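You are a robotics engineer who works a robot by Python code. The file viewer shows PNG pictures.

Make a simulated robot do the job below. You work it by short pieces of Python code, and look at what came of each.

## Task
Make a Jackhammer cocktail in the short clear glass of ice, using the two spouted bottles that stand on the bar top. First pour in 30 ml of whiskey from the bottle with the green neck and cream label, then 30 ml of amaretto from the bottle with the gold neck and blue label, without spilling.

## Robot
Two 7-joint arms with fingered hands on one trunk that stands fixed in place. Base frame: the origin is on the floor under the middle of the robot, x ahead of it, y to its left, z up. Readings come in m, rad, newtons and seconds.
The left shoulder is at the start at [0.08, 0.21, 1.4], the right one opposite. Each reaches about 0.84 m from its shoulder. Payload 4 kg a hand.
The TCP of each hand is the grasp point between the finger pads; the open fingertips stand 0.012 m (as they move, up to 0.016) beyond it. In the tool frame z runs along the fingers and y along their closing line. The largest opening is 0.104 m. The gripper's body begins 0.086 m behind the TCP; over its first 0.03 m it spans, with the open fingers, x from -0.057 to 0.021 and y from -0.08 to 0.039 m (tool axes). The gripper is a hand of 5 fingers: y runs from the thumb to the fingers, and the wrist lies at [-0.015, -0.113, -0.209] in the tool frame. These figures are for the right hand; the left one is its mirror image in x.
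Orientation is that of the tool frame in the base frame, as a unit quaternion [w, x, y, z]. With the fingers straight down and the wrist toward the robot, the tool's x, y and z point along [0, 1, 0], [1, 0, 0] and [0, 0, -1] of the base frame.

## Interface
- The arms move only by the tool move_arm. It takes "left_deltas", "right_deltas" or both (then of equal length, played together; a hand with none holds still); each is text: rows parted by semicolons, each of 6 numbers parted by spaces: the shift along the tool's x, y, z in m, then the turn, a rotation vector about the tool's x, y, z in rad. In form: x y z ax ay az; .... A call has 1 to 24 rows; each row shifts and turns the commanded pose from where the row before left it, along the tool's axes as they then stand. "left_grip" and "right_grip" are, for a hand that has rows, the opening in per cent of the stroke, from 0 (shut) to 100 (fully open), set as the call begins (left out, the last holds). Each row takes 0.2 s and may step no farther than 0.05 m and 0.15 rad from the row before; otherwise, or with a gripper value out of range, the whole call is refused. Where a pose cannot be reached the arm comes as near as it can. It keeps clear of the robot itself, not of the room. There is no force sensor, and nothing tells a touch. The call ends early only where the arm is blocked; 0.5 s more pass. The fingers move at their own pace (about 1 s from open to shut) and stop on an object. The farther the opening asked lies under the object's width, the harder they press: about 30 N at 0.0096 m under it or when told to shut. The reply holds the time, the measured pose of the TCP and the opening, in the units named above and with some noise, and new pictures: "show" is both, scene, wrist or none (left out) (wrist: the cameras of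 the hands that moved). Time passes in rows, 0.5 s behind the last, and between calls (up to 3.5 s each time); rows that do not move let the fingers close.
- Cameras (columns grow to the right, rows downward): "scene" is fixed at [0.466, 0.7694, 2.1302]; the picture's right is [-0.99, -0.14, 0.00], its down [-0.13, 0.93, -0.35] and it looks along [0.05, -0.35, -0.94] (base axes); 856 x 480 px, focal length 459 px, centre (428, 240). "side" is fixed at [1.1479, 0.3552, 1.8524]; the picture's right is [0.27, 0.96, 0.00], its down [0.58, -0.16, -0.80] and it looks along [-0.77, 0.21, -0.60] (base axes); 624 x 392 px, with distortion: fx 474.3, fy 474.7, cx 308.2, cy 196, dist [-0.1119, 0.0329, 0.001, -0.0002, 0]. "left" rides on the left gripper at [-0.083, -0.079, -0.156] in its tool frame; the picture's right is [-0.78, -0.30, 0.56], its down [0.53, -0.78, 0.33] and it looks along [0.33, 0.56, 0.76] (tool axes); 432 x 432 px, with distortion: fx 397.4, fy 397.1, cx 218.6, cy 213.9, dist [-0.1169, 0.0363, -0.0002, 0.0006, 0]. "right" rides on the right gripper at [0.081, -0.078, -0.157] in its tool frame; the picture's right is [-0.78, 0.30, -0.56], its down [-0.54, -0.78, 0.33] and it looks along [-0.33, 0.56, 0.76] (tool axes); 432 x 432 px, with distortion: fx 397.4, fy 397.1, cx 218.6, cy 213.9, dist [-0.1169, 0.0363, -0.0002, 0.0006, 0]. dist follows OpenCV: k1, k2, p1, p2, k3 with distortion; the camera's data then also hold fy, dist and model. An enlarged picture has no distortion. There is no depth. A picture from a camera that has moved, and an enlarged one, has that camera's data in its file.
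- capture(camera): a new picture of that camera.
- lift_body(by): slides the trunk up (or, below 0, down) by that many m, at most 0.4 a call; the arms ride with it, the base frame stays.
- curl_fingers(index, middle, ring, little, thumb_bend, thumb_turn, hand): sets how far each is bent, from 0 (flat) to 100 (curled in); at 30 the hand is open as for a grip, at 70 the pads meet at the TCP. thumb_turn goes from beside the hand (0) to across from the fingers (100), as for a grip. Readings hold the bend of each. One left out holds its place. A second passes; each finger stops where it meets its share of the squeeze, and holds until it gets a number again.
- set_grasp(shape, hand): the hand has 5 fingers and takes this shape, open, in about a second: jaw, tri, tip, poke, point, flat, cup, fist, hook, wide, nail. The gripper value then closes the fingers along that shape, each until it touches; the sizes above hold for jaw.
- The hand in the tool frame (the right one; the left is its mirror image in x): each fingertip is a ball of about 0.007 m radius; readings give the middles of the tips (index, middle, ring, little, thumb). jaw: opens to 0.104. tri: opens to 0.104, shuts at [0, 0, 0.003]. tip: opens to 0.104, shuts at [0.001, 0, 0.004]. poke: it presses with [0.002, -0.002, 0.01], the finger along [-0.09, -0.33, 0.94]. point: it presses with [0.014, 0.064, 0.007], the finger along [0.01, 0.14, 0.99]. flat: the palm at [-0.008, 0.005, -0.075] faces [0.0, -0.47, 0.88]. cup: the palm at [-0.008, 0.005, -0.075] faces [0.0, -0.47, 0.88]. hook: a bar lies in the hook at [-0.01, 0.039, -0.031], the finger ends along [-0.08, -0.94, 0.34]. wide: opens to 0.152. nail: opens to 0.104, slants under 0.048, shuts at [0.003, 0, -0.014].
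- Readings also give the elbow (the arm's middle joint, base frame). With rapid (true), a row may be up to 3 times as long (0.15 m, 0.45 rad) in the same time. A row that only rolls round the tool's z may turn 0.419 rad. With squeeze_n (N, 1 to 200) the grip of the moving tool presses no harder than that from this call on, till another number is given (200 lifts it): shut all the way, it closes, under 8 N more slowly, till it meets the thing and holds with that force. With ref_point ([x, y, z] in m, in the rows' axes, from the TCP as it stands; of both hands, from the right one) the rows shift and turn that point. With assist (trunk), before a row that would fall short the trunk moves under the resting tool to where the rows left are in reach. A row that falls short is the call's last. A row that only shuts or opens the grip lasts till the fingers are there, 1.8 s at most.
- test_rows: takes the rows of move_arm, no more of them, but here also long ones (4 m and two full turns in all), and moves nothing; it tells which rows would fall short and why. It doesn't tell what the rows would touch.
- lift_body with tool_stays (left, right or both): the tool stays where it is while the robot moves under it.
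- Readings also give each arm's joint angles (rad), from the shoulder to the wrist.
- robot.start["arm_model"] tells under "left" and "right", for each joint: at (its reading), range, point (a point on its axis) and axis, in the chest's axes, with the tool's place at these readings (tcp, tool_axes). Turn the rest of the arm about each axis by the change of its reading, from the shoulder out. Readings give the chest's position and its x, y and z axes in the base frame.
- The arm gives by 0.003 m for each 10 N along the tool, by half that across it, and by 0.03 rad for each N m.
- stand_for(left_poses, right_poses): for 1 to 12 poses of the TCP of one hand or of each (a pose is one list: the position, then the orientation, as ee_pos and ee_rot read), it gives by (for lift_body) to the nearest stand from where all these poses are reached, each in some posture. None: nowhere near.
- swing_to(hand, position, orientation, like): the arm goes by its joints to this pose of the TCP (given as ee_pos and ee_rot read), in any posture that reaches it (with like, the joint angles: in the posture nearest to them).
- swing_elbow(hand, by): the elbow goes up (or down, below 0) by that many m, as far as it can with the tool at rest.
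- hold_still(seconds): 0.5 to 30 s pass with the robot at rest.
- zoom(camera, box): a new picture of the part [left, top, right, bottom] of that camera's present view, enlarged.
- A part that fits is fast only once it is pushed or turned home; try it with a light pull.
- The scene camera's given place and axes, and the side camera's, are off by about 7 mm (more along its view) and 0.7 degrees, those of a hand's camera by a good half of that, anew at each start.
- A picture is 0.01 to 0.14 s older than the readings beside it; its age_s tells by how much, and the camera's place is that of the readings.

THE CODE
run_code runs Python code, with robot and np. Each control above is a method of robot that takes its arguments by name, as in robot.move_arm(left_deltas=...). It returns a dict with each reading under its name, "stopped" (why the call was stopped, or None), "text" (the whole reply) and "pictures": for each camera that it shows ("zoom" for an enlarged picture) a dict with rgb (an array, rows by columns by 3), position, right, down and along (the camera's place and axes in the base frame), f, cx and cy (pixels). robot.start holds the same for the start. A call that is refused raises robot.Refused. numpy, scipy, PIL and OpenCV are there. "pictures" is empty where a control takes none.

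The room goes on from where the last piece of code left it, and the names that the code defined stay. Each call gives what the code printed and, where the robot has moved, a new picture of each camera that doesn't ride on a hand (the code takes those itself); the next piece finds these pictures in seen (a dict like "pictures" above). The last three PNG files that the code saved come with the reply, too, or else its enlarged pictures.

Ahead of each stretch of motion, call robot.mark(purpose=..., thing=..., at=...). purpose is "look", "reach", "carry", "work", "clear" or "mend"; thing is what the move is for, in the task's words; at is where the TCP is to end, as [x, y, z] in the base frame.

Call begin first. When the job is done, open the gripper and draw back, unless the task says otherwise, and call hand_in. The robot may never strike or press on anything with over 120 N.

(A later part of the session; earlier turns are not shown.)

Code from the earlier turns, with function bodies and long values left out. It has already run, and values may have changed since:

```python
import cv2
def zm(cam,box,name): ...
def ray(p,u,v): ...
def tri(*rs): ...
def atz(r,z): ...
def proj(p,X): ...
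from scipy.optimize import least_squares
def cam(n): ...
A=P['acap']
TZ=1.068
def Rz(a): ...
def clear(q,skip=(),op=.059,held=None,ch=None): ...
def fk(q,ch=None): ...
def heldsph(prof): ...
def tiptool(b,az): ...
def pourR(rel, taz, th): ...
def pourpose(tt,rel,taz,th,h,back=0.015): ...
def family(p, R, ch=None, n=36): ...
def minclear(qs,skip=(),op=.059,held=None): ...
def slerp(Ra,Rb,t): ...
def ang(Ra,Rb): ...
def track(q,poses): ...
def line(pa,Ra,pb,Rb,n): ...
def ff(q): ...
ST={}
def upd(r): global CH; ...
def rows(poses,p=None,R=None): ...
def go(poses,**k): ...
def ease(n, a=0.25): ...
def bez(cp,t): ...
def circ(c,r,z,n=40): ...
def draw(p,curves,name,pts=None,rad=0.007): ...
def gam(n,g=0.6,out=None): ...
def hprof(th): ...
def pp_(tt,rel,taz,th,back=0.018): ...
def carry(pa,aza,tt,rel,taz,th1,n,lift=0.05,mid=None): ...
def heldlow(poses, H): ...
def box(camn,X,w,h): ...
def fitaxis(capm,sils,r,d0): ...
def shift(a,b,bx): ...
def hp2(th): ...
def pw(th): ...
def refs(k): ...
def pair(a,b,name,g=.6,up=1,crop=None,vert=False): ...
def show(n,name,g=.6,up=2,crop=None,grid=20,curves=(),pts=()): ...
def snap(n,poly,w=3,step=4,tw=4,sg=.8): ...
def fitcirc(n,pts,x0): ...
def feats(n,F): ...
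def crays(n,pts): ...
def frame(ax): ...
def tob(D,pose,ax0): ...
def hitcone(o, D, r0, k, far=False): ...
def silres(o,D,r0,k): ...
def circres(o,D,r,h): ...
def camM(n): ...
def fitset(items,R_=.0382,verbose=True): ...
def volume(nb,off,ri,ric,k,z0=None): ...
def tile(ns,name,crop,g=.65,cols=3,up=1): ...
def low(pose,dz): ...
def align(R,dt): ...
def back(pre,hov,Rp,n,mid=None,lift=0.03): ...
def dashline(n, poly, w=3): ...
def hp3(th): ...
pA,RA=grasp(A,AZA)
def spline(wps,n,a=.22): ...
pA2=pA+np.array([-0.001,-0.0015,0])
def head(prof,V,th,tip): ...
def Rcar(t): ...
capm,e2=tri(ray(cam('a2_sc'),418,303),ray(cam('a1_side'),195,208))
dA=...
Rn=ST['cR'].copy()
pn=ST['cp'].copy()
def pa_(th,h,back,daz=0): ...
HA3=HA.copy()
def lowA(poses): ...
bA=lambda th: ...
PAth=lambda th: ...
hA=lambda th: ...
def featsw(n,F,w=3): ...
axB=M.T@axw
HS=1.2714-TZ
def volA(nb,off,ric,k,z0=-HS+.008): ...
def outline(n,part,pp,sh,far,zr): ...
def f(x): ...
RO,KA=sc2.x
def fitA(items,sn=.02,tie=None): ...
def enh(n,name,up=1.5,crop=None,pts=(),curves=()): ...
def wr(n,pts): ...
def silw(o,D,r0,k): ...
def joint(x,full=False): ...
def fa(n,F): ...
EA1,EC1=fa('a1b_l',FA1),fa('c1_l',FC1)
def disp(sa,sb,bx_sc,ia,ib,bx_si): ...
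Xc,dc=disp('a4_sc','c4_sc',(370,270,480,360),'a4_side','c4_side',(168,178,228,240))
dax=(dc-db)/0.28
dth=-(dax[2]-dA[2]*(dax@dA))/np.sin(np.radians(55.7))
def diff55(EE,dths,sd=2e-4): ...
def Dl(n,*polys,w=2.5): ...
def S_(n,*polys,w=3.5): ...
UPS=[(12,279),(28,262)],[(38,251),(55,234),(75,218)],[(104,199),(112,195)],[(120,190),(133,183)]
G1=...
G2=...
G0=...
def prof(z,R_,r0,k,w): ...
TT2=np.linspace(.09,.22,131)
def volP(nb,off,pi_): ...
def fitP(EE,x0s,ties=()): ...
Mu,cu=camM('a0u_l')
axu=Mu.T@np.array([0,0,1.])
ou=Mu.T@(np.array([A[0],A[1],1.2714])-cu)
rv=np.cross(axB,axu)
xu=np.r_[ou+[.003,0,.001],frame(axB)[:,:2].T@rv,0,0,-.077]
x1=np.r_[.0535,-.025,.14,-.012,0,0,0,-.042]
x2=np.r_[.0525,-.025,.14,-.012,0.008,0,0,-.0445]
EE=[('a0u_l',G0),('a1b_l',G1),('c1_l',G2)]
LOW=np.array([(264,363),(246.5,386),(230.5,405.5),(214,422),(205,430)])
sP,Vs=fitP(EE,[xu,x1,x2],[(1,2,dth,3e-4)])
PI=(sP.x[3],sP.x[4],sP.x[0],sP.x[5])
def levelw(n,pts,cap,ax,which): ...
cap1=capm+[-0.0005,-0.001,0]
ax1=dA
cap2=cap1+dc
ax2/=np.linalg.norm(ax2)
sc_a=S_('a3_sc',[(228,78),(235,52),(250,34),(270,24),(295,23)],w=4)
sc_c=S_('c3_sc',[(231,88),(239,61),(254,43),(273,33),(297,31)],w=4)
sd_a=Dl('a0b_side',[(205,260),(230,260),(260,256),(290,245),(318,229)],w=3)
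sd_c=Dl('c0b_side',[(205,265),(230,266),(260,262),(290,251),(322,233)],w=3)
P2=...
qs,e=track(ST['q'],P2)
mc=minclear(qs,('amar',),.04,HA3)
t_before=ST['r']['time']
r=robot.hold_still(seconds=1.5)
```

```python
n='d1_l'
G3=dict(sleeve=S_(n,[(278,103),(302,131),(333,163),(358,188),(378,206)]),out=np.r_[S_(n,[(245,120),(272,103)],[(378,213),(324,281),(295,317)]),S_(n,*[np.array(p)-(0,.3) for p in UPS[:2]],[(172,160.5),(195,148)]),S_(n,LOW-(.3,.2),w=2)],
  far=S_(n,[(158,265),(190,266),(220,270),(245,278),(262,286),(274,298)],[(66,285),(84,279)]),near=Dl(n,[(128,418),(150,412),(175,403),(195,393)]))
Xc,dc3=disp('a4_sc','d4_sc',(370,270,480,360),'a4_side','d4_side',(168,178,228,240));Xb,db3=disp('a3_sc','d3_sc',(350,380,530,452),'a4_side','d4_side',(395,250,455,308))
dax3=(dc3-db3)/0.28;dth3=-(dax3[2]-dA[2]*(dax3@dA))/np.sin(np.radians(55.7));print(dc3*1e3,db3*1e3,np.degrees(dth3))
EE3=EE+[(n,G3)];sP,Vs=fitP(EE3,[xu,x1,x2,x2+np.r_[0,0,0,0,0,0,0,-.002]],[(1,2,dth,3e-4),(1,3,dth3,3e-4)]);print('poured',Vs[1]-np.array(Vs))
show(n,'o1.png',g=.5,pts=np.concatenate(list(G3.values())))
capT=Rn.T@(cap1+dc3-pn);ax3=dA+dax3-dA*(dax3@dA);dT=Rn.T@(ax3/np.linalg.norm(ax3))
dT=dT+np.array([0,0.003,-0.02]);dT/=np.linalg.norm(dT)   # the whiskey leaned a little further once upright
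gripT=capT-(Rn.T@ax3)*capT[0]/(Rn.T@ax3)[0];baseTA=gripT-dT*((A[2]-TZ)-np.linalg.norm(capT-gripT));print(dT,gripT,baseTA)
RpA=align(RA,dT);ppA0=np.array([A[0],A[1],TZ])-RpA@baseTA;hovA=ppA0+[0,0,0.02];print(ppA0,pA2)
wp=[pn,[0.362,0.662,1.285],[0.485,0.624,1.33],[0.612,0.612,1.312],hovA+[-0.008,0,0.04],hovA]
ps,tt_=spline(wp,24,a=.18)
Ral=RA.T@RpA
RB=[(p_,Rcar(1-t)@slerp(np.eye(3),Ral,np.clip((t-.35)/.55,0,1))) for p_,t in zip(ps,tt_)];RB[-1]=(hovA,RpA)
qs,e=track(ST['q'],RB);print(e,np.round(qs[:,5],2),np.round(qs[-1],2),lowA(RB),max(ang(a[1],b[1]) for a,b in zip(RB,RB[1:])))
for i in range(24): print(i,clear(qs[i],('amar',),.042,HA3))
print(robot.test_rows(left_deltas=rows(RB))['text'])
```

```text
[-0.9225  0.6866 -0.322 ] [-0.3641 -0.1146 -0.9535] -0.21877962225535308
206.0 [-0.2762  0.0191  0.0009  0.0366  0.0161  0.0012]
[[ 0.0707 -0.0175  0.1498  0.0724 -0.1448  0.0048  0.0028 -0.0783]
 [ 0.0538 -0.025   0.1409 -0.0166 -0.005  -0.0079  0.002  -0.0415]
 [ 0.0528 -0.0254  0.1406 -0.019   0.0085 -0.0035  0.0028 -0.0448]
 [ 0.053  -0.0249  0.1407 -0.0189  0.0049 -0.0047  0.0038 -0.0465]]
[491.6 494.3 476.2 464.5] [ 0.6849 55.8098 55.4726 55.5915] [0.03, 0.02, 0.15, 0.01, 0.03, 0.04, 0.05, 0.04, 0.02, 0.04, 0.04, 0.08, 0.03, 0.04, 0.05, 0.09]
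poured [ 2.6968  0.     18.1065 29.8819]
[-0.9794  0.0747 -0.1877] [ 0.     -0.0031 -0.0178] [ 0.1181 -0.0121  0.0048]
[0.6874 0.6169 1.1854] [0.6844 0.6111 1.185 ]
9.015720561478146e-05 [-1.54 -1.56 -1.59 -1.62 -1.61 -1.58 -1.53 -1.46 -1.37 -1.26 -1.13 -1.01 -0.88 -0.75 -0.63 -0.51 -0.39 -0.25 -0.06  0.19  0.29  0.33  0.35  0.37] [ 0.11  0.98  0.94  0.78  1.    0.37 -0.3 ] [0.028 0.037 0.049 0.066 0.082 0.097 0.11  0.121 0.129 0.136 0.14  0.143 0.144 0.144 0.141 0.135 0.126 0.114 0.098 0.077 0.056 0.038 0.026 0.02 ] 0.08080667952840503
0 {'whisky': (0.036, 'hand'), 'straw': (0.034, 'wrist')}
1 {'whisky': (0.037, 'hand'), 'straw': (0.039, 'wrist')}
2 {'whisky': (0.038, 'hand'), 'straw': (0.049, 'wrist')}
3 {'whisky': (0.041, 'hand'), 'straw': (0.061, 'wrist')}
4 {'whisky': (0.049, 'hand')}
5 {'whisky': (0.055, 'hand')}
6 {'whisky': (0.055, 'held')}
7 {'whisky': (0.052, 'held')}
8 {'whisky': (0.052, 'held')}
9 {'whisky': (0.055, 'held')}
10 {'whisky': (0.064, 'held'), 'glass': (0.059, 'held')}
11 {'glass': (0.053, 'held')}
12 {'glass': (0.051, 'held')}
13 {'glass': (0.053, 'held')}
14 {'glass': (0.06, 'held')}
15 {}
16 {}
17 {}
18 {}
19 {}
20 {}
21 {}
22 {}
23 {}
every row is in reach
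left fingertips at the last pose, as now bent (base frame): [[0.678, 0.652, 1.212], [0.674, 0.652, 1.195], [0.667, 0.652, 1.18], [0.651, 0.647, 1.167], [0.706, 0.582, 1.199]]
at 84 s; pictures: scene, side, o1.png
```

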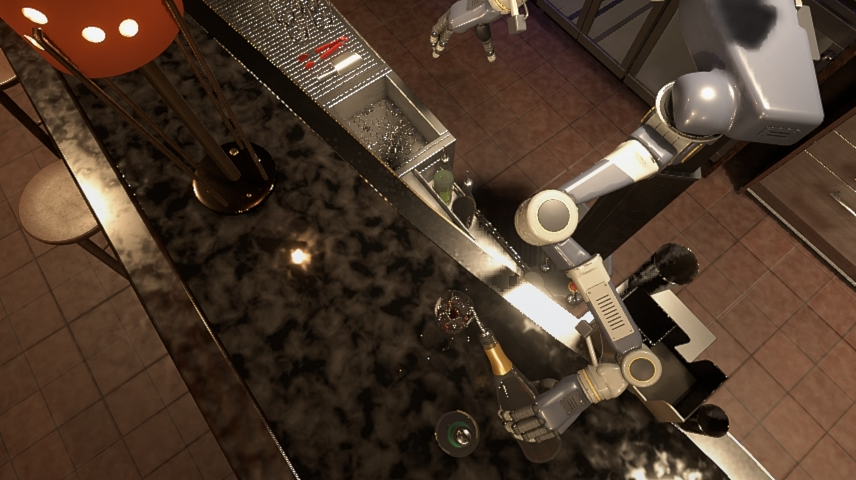

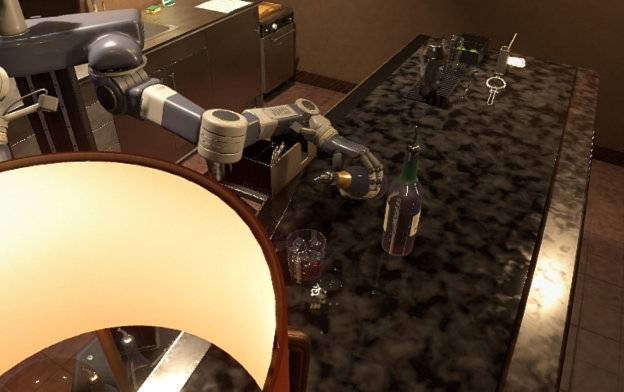

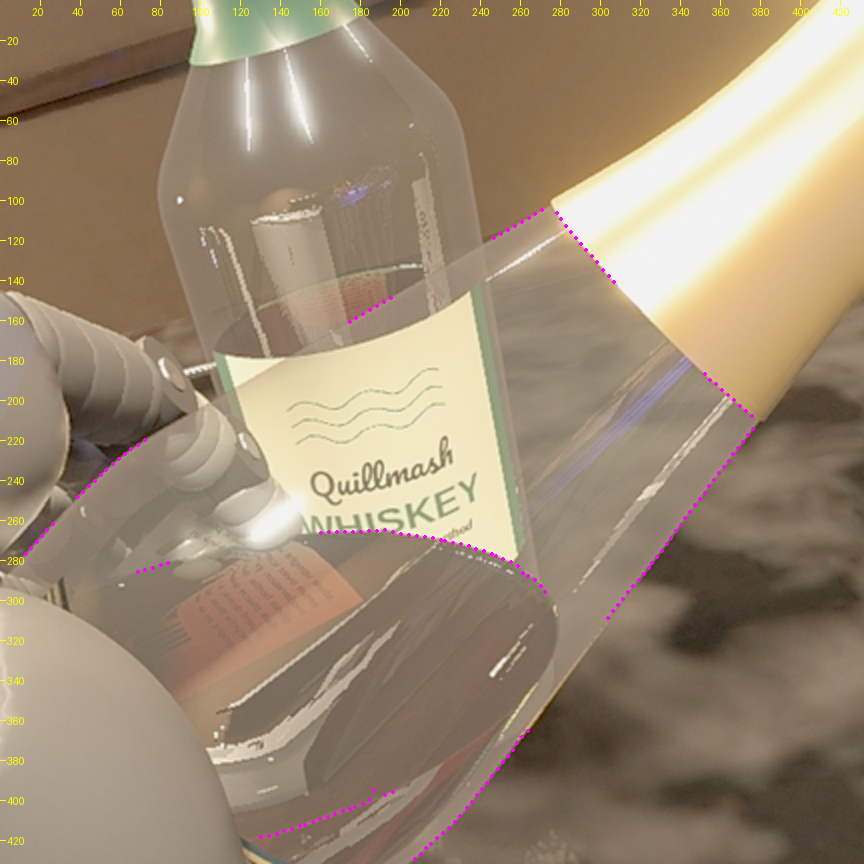

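```python
robot.mark(purpose='carry',thing='amaretto bottle, back to its place',at=[float(x) for x in ppA0])
r=go(RB);print(r['left_bend'],clear(ST['q'],('amar',),.042,HA3))
zm('scene',[285,260,415,360],'h2_sc');zm('side',[310,205,440,378],'h2_side');zm('side',[325,200,429,266],'h2t_side')
hcv=[circ(A,.0151,1.367),circ(A,.0196,1.2914),circ(A,.039,TZ+.02)]
show('h2_sc','o1.png',up=2,crop=(120,0,620,440),curves=[proj(cam('h2_sc'),c) for c in hcv]);show('h2_side','o2.png',up=3,crop=(180,0,440,388),curves=[proj(cam('h2_side'),c) for c in hcv]);show('h2t_side','o3.png',up=1.5 if False else 2,crop=(150,0,480,388))
```

```text
t 90.1 stop None p [0.6879 0.6166 1.2046] err mm [ 0.5 -0.3 -0.8] rot [0.001 0.009 0.002] w 0.0557 q [ 0.07  1.    1.05  0.82  0.89  0.32 -0.29] elb [0.3303, 0.2085, 1.2305] chest z 1.401
[48.0, 48.0, 47.0, 47.0, 51.0, 100.0] {}
h2_sc 2203.7 802.4 -96.0 (480, 856, 3)
h2_side 1039.6 161.9 -19.8 (388, 624, 3)
h2t_side 2764.6 -92.6 -23.3 (388, 624, 3)
at 90 s; pictures: scene, side, o1.png, o2.png, o3.png
```

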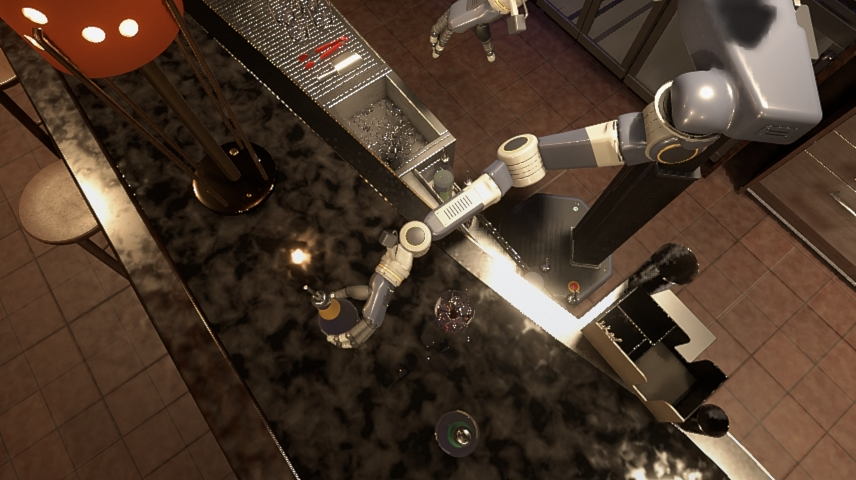

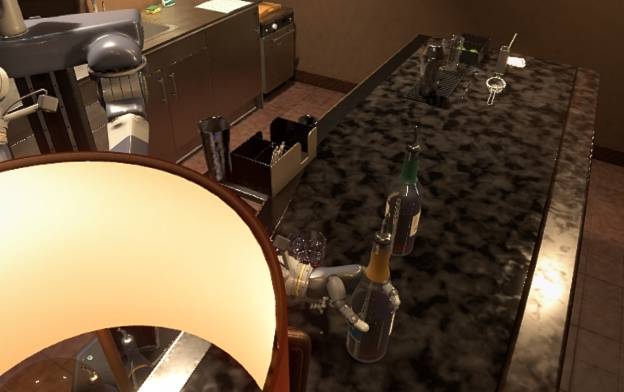

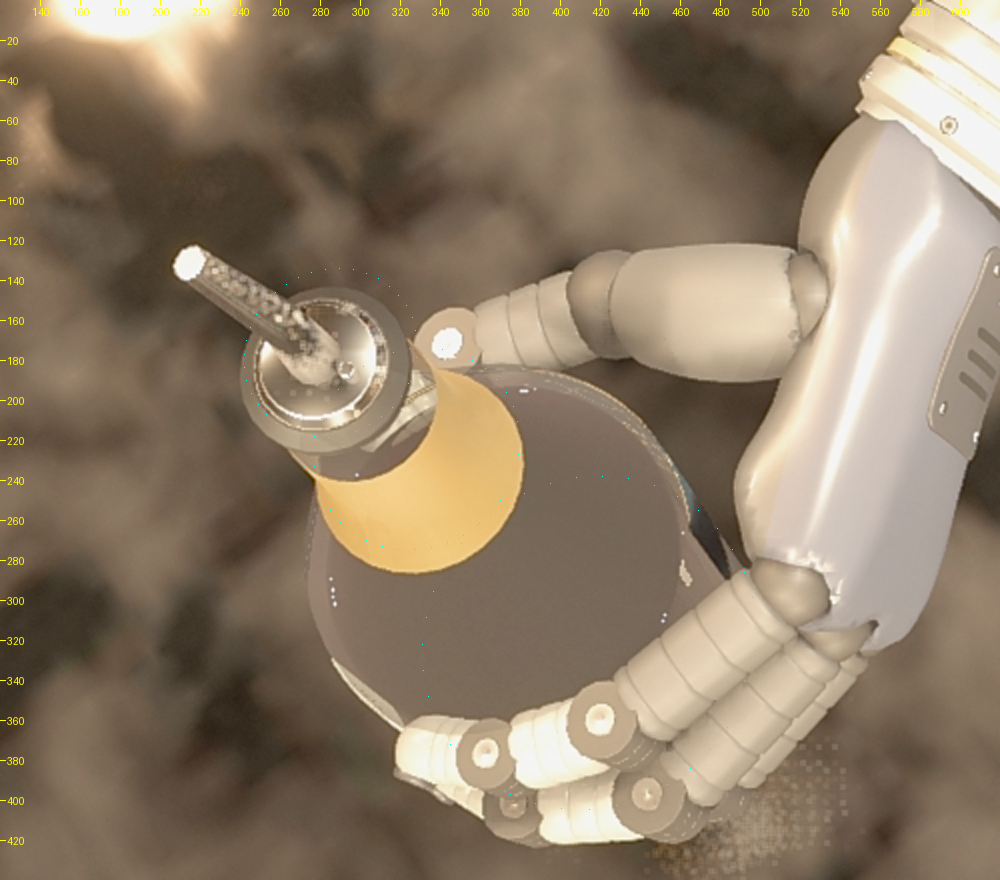

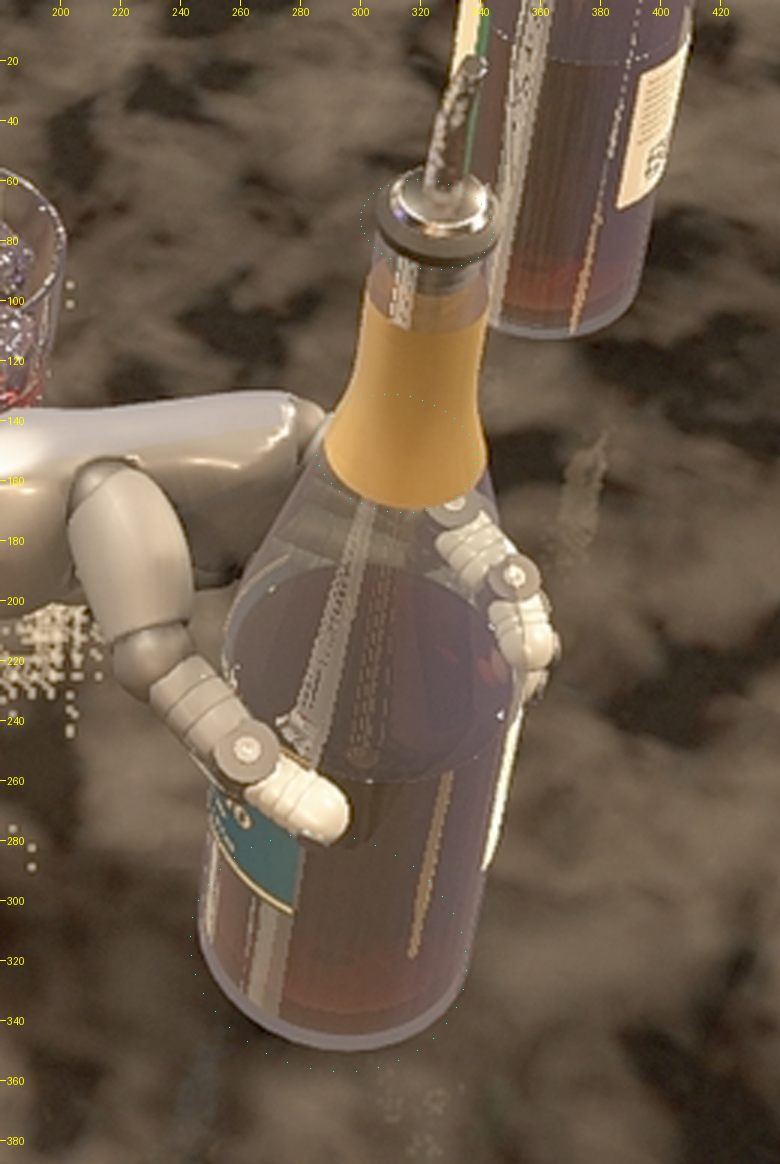

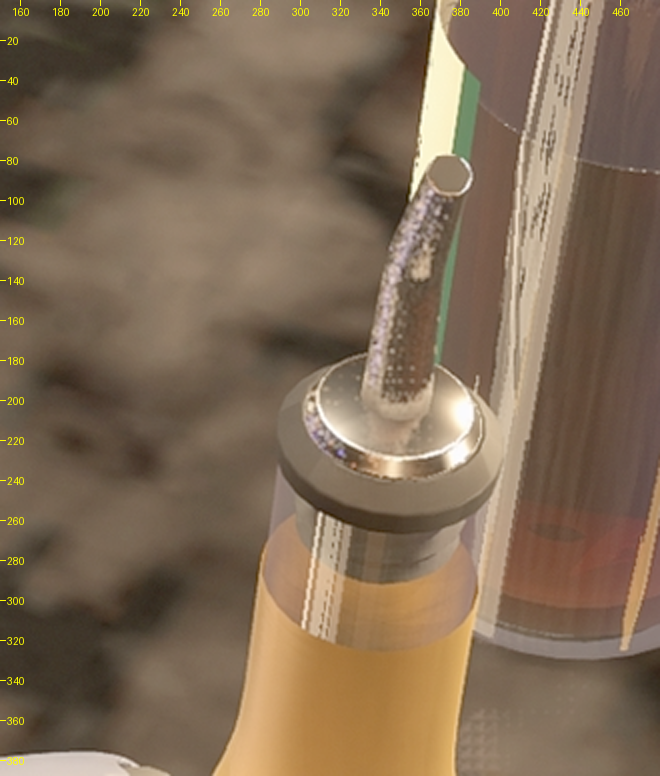

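```python
capn,e_=tri(ray(cam('h2_sc'),280,181),ray(cam('h2t_side'),347,207));print(capn-A,e_)
hgt=capn[2]-A[2]
# base centre from its outline in the side picture, compared with the same outline at the start
def basefit(n,pts,z):
    f=lambda x:[np.linalg.norm(atz(ray(cam(n),u,v),z)[:2]-x[:2])-x[2] for u,v in pts]+[(x[2]-.038)*.5]
    return least_squares(f,[A[0],A[1],.038]).x
b_now=basefit('h2_side',snap('h2_side',[(248,318),(257,334),(275,346),(297,350),(318,345),(332,331)],w=2.5)+.5,TZ+hgt+.003)
b_0=basefit('a_bot',snap('a_bot',[(203,315),(218,342),(250,365),(290,373),(330,366),(358,343)],w=3)+.5,TZ+.003)
print(b_now,b_0)
basen=np.r_[A[:2]+(b_now-b_0)[:2],TZ+hgt];ax=(capn-basen)/np.linalg.norm(capn-basen)
Rc=ST['cR'];pc=ST['cp'];bT=Rc.T@(basen-pc);Rp2=align(Rc,Rc.T@ax);print('lean',np.degrees(ang(Rc,Rp2)),'height',hgt)
assert 0.012<hgt<0.028 and ang(Rc,Rp2)<0.05
pp2=np.array([A[0],A[1],TZ-0.0003])-Rp2@bT
r=go([(pc+(pp2-pc)*t,slerp(Rc,Rp2,min(1,t*1.5))) for t in (.25,.55,.8,.94,1)])
zm('scene',[290,265,420,365],'sd_sc');zm('side',[318,268,422,334],'a9u_side');zm('side',[300,285,440,373],'a_bot2')
pair('ca_sc','sd_sc','o1.png',crop=(150,50,600,450));pair('a0u_side','a9u_side','o2.png',up=2,crop=(150,0,480,388));pair('a_bot','a_bot2','o3.png',up=1.5,crop=(150,0,450,388))
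```

```text
[-0.0003  0.0034  0.0194] [0.0001, 0.0001]
[0.6695 0.6102 0.0382] [0.6731 0.6064 0.0383]
lean 0.6652890528856626 height 0.019354331771308297
t 91.5 stop None p [0.6892 0.6139 1.1863] err mm [-0.4  0.6  0.3] rot [ 0.003  0.005 -0.003] w 0.0557 q [ 0.11  0.96  0.95  0.75  0.86  0.37 -0.15] elb [0.3187, 0.2187, 1.2193] chest z 1.4011
sd_sc 2203.7 778.4 -120.0 (480, 856, 3)
a9u_side 2715.4 -47.1 -412.7 (388, 624, 3)
a_bot2 2009.7 43.6 -378.2 (388, 624, 3)
at 92 s; pictures: scene, side, o1.png, o2.png, o3.png
```

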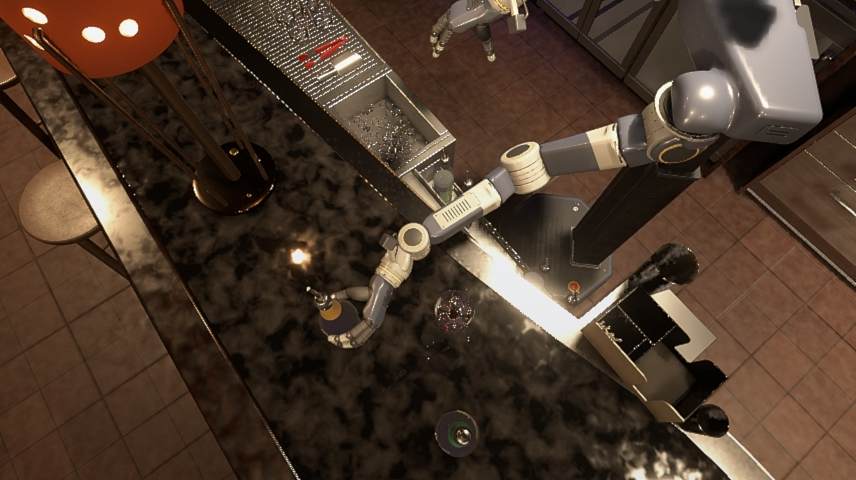

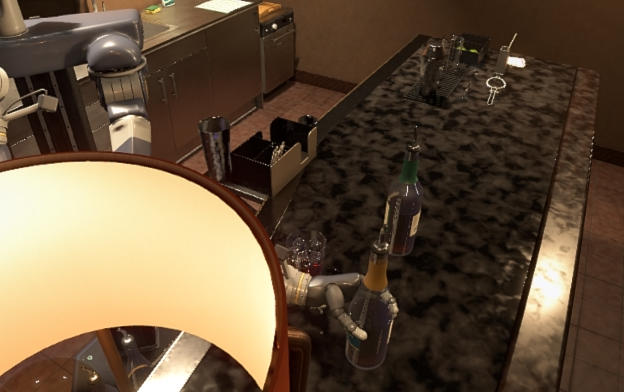

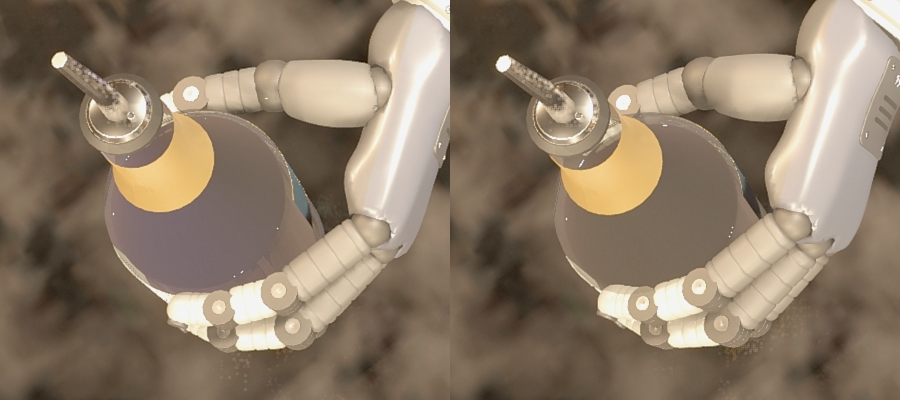

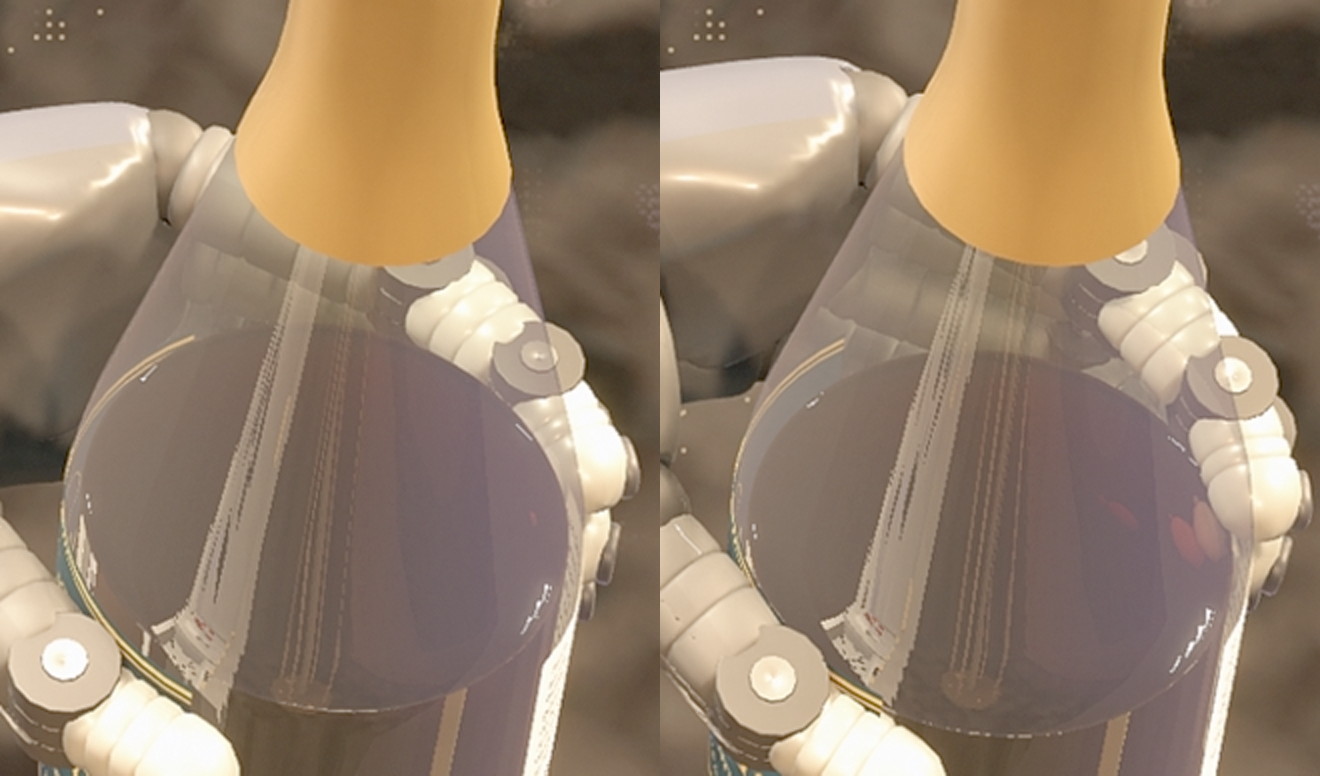

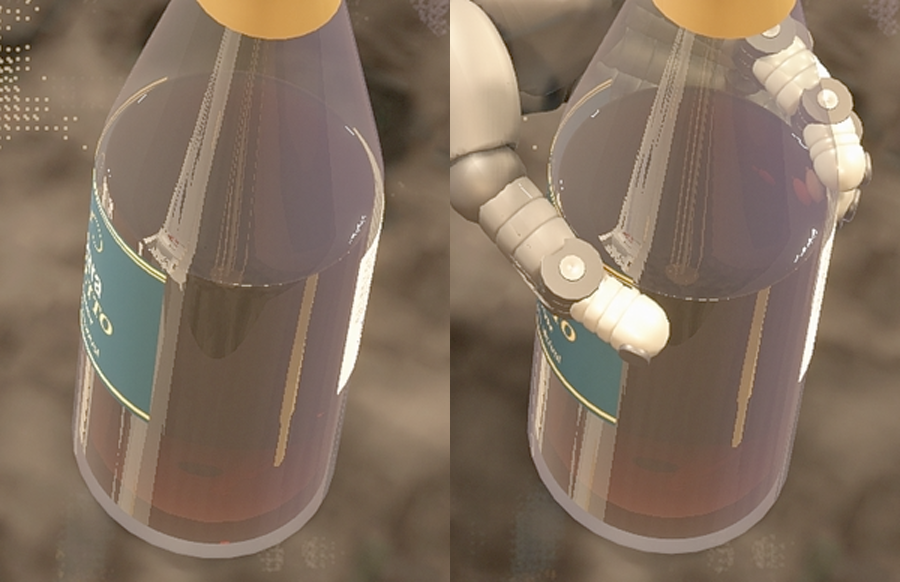

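```python
pc,Rc=ST['cp'],ST['cR'];zA=RA[:,2]
wp=[pc,pc-0.035*zA+[0,0,0.03],pc-0.085*zA+[0,-0.005,0.085],pc-0.16*zA+[0,-0.04,0.15]]
ps,tt_=spline(wp,11,a=.3);OUT=[(p_,Rc) for p_ in ps]
qs,e=track(ST['q'],OUT);print(e,[clear(q) for q in qs],np.round(qs[-1],2),fk(qs[-1])[2][3])
mc=minclear(qs,('amar',));assert not mc or min(v[0] for v in mc.values())>0.025
assert robot.test_rows(left_deltas=rows(OUT))['text'].startswith('every')
robot.mark(purpose='clear',thing='amaretto bottle',at=[float(x) for x in ps[-1]])
r=go([(pc,Rc)],left_grip=100);assert r['left_gripper_width']>0.098
r=go(OUT)
zm('side',[318,268,422,334],'a10u_side');zm('side',[256,222,360,288],'fin_side');zm('scene',[290,250,560,470],'fin_sc');zm('side',[300,285,440,373],'a_bot3')
def lev(n,dv,du):
    sl=snap(n,np.array([(268,80),(272,96),(284,113),(305,126),(330,132),(355,132),(380,124),(397,110),(405,92)])+(du,0),w=4);c_=fitcirc(n,sl,[A[0],A[1],1.271,.0196])[0]
    ln=dashline(n,np.array([(270,349),(295,354),(320,356),(350,354),(378,346)])+(du,dv),w=3.5);lf=snap(n,np.array([(290,163),(320,162),(350,166),(375,176)])+(du,dv),w=4)
    def z_(pts,far):
        o_=[]
        for u,v in pts:
            o,d_=ray(cam(n),u+.5,v+.5);e_=o[:2]-c_[:2];A_=d_[:2]@d_[:2];B_=e_@d_[:2];C_=e_@e_-.0367**2;t=(-B_+(1 if far else -1)*np.sqrt(max(B_*B_-A_*C_,0)))/A_;o_.append((o+t*d_)[2])
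        return np.median(o_)
    print(n,c_,z_(ln,0),z_(lf,1));return (z_(ln,0)+z_(lf,1))/2-c_[2]
d_=lev('a0u_side',0,0)-lev('a10u_side',13,3);print('amaretto drop mm',d_*1e3,'ml',d_*np.pi*.0367**2*1e6)
pair('a0u_side','a10u_side','o2.png',up=2,crop=(150,0,480,388));gam('fin_sc',.7,'o1.png');gam('fin_side',.7,'o3.png')
```

```text
9.634815739168129e-05 [{'amar': (0.003, 'hand')}, {'amar': (0.008, 'hand')}, {'amar': (0.016, 'hand'), 'glass': (0.061, 'hand')}, {'amar': (0.028, 'hand'), 'glass': (0.059, 'hand')}, {'amar': (0.043, 'hand'), 'glass': (0.065, 'hand')}, {'amar': (0.06, 'hand')}, {}, {}, {}, {}, {}] [-0.55  1.64  1.82  1.81  0.69 -0.24 -0.9 ] [0.3279 0.0374 1.4275]
t 93.7 stop None p [0.689  0.6136 1.1847] err mm [-0.6  0.3 -1.3] rot [ 0.003  0.008 -0.002] w 0.096 q [ 0.12  0.96  0.94  0.74  0.86  0.38 -0.14] elb [0.319, 0.2218, 1.2174] chest z 1.4007
Traceback (most recent call last):
  File "code72", line 8, in <module>
    r=go([(pc,Rc)],left_grip=100);assert r['left_gripper_width']>0.098
                                         ^^^^^^^^^^^^^^^^^^^^^^^^^^^^^
AssertionError
at 94 s; pictures: scene, side
```

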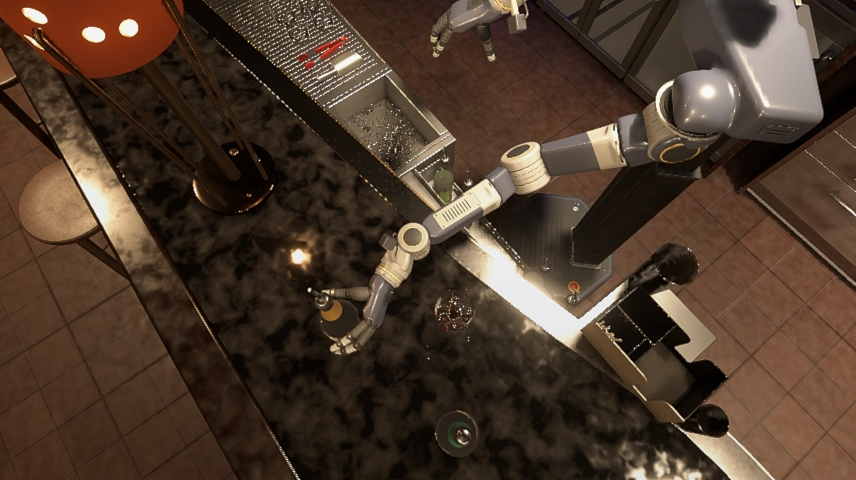

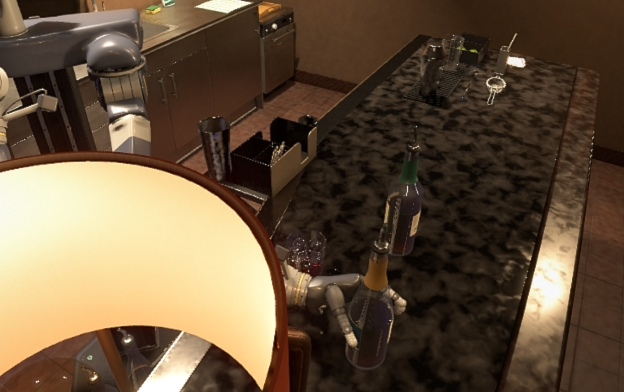

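```python
print(ST['r']['left_bend'],ST['r']['left_fingertips'])
zm('scene',[290,265,420,365],'op_sc');gam('op_sc',.7,'o1.png')
RH=np.array([[0.372,0.033,1.57],[0.42,0.04,1.50],[0.45,0.05,1.44],[0.43,0.05,1.37],[0.41,0.13,1.51]])
for end in ([-0.10,-0.03,0.11],[-0.11,-0.01,0.13],[-0.13,0.0,0.14]):
    wp=[pc,pc-0.035*zA+[0,0,0.03],pc-0.07*zA+[0,0,0.07],pc+end]
    ps,tt_=spline(wp,9,a=.3);O_=[(p_,Rc) for p_ in ps];qs,e=track(ST['q'],O_);el=fk(qs[-1])[2][3]
    print(end,round(e,4),el,np.linalg.norm(RH-el,axis=1).min().round(3),minclear(qs[2:]),clear(qs[-1]),np.round(qs[-1],2))
```

```text
[32.0, 30.0, 30.0, 33.0, 33.0, 97.0] [[-0.0057, 0.0576, 0.0027], [0.0108, 0.0588, 0.0041], [0.0267, 0.06, 0.0001], [0.0426, 0.0532, -0.0174], [-0.0002, -0.0606, 0.0015]]
op_sc 2203.7 778.4 -120.0 (480, 856, 3)
[-0.1, -0.03, 0.11] 0.0001 [0.3657 0.1121 1.3772] 0.09 {'amar': (0.014, 'hand'), 'glass': (0.059, 'hand')} {'amar': (0.069, 'hand')} [-0.26  1.48  1.79  1.47  0.75 -0.2  -0.87]
[-0.11, -0.01, 0.13] 0.0001 [0.3724 0.1327 1.415 ] 0.102 {'amar': (0.017, 'hand'), 'glass': (0.059, 'hand')} {'amar': (0.064, 'hand')} [-0.19  1.6   1.86  1.49  0.64 -0.28 -0.9 ]
[-0.13, 0.0, 0.14] 0.0001 [0.3728 0.1444 1.4415] 0.079 {'amar': (0.019, 'hand'), 'glass': (0.06, 'hand')} {} [-0.15  1.68  1.91  1.55  0.54 -0.36 -0.9 ]
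at 94 s; pictures: op_sc.png, o1.png
```

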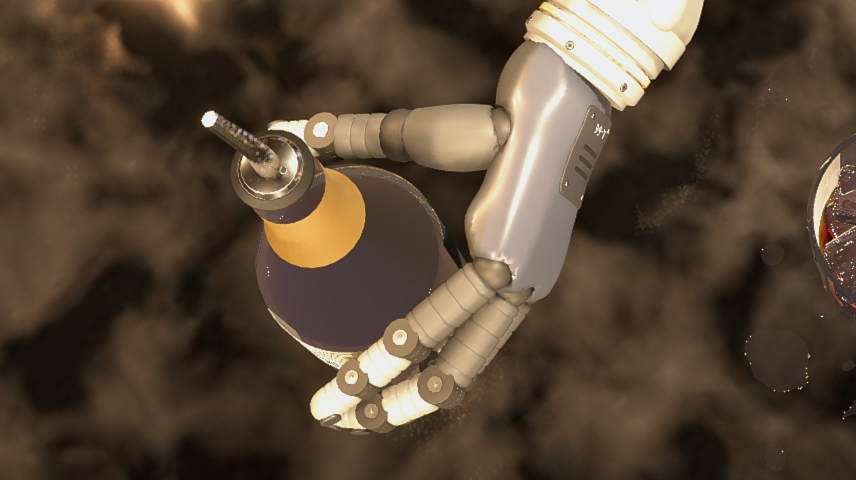

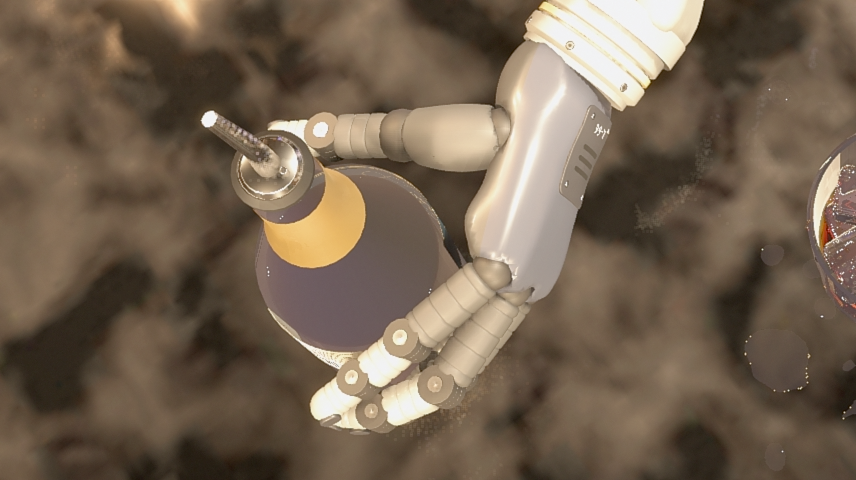

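```python
best=None
for end,yaw in (([-0.14,-0.01,0.11],-20),([-0.15,-0.01,0.115],-30),([-0.15,0.0,0.115],-38)):
    wp=[pc,pc-0.035*zA+[0,0,0.03],pc-0.075*zA+[0,0.003,0.07],pc+end]
    ps,tt_=spline(wp,11,a=.3);O_=[(p_,Rz(yaw*np.clip((t-.15)/.85,0,1))@Rc) for p_,t in zip(ps,tt_)];qs,e=track(ST['q'],O_)
    dmin=min(np.linalg.norm(RH-fk(q)[2][3],axis=1).min() for q in qs);mc=minclear(qs,('amar',));ca=[clear(q).get('amar',(1,))[0] for q in qs]
    print(end,yaw,round(e,4),fk(qs[-1])[2][3],round(dmin,3),mc,ca,np.round(qs[-1],2))
    if best is None and e<1e-3 and dmin>0.17 and all(v[0]>0.03 for v in mc.values()) and all(np.diff(ca)>=-0.002): best=O_
assert best is not None and robot.test_rows(left_deltas=rows(best))['text'].startswith('every')
robot.mark(purpose='clear',thing='amaretto bottle',at=[float(x) for x in best[-1][0]])
r=go(best)
zm('side',[318,268,422,334],'a10u_side');zm('side',[256,222,360,288],'fin_side');zm('scene',[290,250,560,470],'fin_sc')
def lev(n,dv,du):
    sl=snap(n,np.array([(268,80),(272,96),(284,113),(305,126),(330,132),(355,132),(380,124),(397,110),(405,92)])+(du,0),w=4);c_=fitcirc(n,sl,[A[0],A[1],1.271,.0196])[0]
    ln=dashline(n,np.array([(270,349),(295,354),(320,356),(350,354),(378,346)])+(du,dv),w=3.5);lf=snap(n,np.array([(290,163),(320,162),(350,166),(375,176)])+(du,dv),w=4)
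    def z_(pts,far):
        o_=[]
        for u,v in pts:
            o,d_=ray(cam(n),u+.5,v+.5);e_=o[:2]-c_[:2];A_=d_[:2]@d_[:2];B_=e_@d_[:2];C_=e_@e_-.0367**2;t=(-B_+(1 if far else -1)*np.sqrt(max(B_*B_-A_*C_,0)))/A_;o_.append((o+t*d_)[2])
        return np.median(o_)
    print(n,c_,z_(ln,0),z_(lf,1));return (z_(ln,0)+z_(lf,1))/2-c_[2]
pair('a0u_side','a10u_side','o2.png',up=2,crop=(150,0,480,388));gam('fin_sc',.7,'o1.png');gam('fin_side',.7,'o3.png')
d_=lev('a0u_side',0,0)-lev('a10u_side',12,4);print('amaretto drop mm',d_*1e3,'ml',d_*np.pi*.0367**2*1e6)
```

```text
[-0.14, -0.01, 0.11] -20 0.0001 [0.3817 0.1972 1.4196] 0.112 {'glass': (0.057, 'hand')} [0.003, 0.007, 0.012, 0.018, 0.028, 0.04, 0.056, 1, 1, 1, 1] [ 0.02  1.61  1.94  1.6   0.14 -0.91 -0.56]
[-0.15, -0.01, 0.115] -30 0.0001 [0.381  0.2348 1.4138] 0.12 {'glass': (0.057, 'hand')} [0.003, 0.007, 0.013, 0.019, 0.028, 0.041, 0.057, 1, 1, 1, 1] [ 0.15  1.59  1.9   1.57  0.01 -1.16 -0.48]
[-0.15, 0.0, 0.115] -38 0.0001 [0.3754 0.2731 1.4006] 0.124 {'glass': (0.056, 'hand')} [0.003, 0.007, 0.013, 0.019, 0.027, 0.039, 0.054, 1, 1, 1, 1] [ 0.28  1.55  1.86  1.45 -0.04 -1.31 -0.43]
Traceback (most recent call last):
  File "code74", line 8, in <module>
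    assert best is not None and robot.test_rows(left_deltas=rows(best))['text'].startswith('every')
           ^^^^^^^^^^^^^^^^^^^^^^^^^^^^^^^^^^^^^^^^^^^^^^^^^^^^^^^^^^^^^^^^^^^^^^^^^^^^^^^^^^^^^^^^
AssertionError
at 94 s; pictures: none, as the robot has not moved
```

```python
cands=[]
for end in ([-0.14,0.01,0.10],[-0.14,0.02,0.115],[-0.13,0.0,0.10]):
  for yaw in (-35,-45):
    for t0,t1 in ((0.05,.75),(0.1,.9)):
      wp=[pc,pc-0.035*zA+[0,0.002,0.022],pc-0.075*zA+[0,0.012,0.055],pc+end]
      ps,tt_=spline(wp,12,a=.3);O_=[(p_,Rz(yaw*np.clip((t-t0)/(t1-t0),0,1))@Rc) for p_,t in zip(ps,tt_)];qs,e=track(ST['q'],O_)
      dmin=min(np.linalg.norm(RH-fk(q)[2][3],axis=1).min() for q in qs);mc=minclear(qs,('amar',));ca=[clear(q).get('amar',(1,))[0] for q in qs]
      st=max(ang(a[1],b[1]) for a,b in zip(O_,O_[1:]))
      ok=e<1e-3 and all(v[0]>0.035 for v in mc.values()) and all(np.diff(ca)>=-0.001) and st<.145
      print(end,yaw,t0,round(dmin,3),mc,ca[:7],ca[-1],round(st,3),ok)
      if ok: cands.append((dmin,O_))
dmin,best=max(cands,key=lambda c:c[0]);print(dmin);assert dmin>0.135 and robot.test_rows(left_deltas=rows(best))['text'].startswith('every')
robot.mark(purpose='clear',thing='amaretto bottle',at=[float(x) for x in best[-1][0]])
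r=go(best);print(clear(ST['q']))
zm('side',[318,268,422,334],'a10u_side');zm('side',[256,222,360,288],'fin_side');zm('scene',[290,250,560,470],'fin_sc')
def lev(n,dv,du):
    sl=snap(n,np.array([(268,80),(272,96),(284,113),(305,126),(330,132),(355,132),(380,124),(397,110),(405,92)])+(du,0),w=4);c_=fitcirc(n,sl,[A[0],A[1],1.271,.0196])[0]
    ln=dashline(n,np.array([(270,349),(295,354),(320,356),(350,354),(378,346)])+(du,dv),w=3.5);lf=snap(n,np.array([(290,163),(320,162),(350,166),(375,176)])+(du,dv),w=4)
    def z_(pts,far):
        o_=[]
        for u,v in pts:
            o,d_=ray(cam(n),u+.5,v+.5);e_=o[:2]-c_[:2];A_=d_[:2]@d_[:2];B_=e_@d_[:2];C_=e_@e_-.0367**2;t=(-B_+(1 if far else -1)*np.sqrt(max(B_*B_-A_*C_,0)))/A_;o_.append((o+t*d_)[2])
        return np.median(o_)
    print(n,c_,z_(ln,0),z_(lf,1));return (z_(ln,0)+z_(lf,1))/2-c_[2]
pair('a0u_side','a10u_side','o2.png',up=2,crop=(150,0,480,388));gam('fin_sc',.7,'o1.png');gam('fin_side',.7,'o3.png')
d_=lev('a0u_side',0,0)-lev('a10u_side',12,4);print('amaretto drop mm',d_*1e3,'ml',d_*np.pi*.0367**2*1e6)
```

```text
[-0.14, 0.01, 0.1] -35 0.05 0.148 {'glass': (0.038, 'hand')} [0.004, 0.006, 0.011, 0.015, 0.021, 0.03, 0.041] 1 0.095 True
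[-0.14, 0.01, 0.1] -35 0.1 0.139 {'glass': (0.043, 'hand')} [0.004, 0.007, 0.011, 0.017, 0.023, 0.034, 0.046] 1 0.083 True
[-0.14, 0.01, 0.1] -45 0.05 0.158 {'glass': (0.031, 'wrist')} [0.004, 0.006, 0.011, 0.013, 0.019, 0.025, 0.034] 1 0.122 False
[-0.14, 0.01, 0.1] -45 0.1 0.146 {'glass': (0.039, 'hand')} [0.004, 0.007, 0.011, 0.015, 0.021, 0.03, 0.04] 1 0.106 True
[-0.14, 0.02, 0.115] -35 0.05 0.145 {'glass': (0.04, 'hand')} [0.004, 0.007, 0.012, 0.016, 0.024, 0.034, 0.047] 1 0.095 True
[-0.14, 0.02, 0.115] -35 0.1 0.136 {'glass': (0.044, 'hand')} [0.004, 0.007, 0.012, 0.018, 0.026, 0.038, 0.051] 1 0.083 True
[-0.14, 0.02, 0.115] -45 0.05 0.154 {'glass': (0.034, 'hand')} [0.004, 0.007, 0.011, 0.014, 0.021, 0.029, 0.04] 1 0.122 False
[-0.14, 0.02, 0.115] -45 0.1 0.143 {'glass': (0.04, 'hand')} [0.004, 0.007, 0.012, 0.017, 0.024, 0.034, 0.046] 1 0.106 True
[-0.13, 0.0, 0.1] -35 0.05 0.151 {'glass': (0.036, 'hand')} [0.004, 0.006, 0.011, 0.014, 0.019, 0.026, 0.035] 1 0.095 True
[-0.13, 0.0, 0.1] -35 0.1 0.141 {'glass': (0.041, 'hand')} [0.004, 0.006, 0.011, 0.016, 0.021, 0.03, 0.04] 1 0.083 True
[-0.13, 0.0, 0.1] -45 0.05 0.162 {'glass': (0.028, 'wrist')} [0.004, 0.006, 0.01, 0.013, 0.016, 0.022, 0.029] 1 0.122 False
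[-0.13, 0.0, 0.1] -45 0.1 0.149 {'glass': (0.037, 'hand')} [0.004, 0.006, 0.011, 0.014, 0.02, 0.026, 0.035] 1 0.106 True
0.1513998489190133
t 96.8 stop None p [0.5578 0.6133 1.2847] err mm [-1.8  0.  -1.3] rot [-0.003  0.006  0.005] w 0.0979 q [ 0.18  1.35  1.67  1.44  0.14 -1.18 -0.25] elb [0.3742, 0.2444, 1.3359] chest z 1.397
{}
a10u_side 2715.4 -47.1 -412.7 (388, 624, 3)
fin_side 2775.4 313.2 -152.1 (388, 624, 3)
fin_sc 1001.7 434.5 -21.8 (480, 856, 3)
a0u_side [0.6726 0.6067 1.2714 0.0196] 1.1943074240346259 1.1936108282251958
a10u_side [0.6726 0.6083 1.2725 0.0195] 1.1885505881628313 1.1868036034289546
amaretto drop mm 7.3686080345340965 ml 31.179378669700352
at 97 s; pictures: scene, side, o2.png, o1.png, o3.png
```

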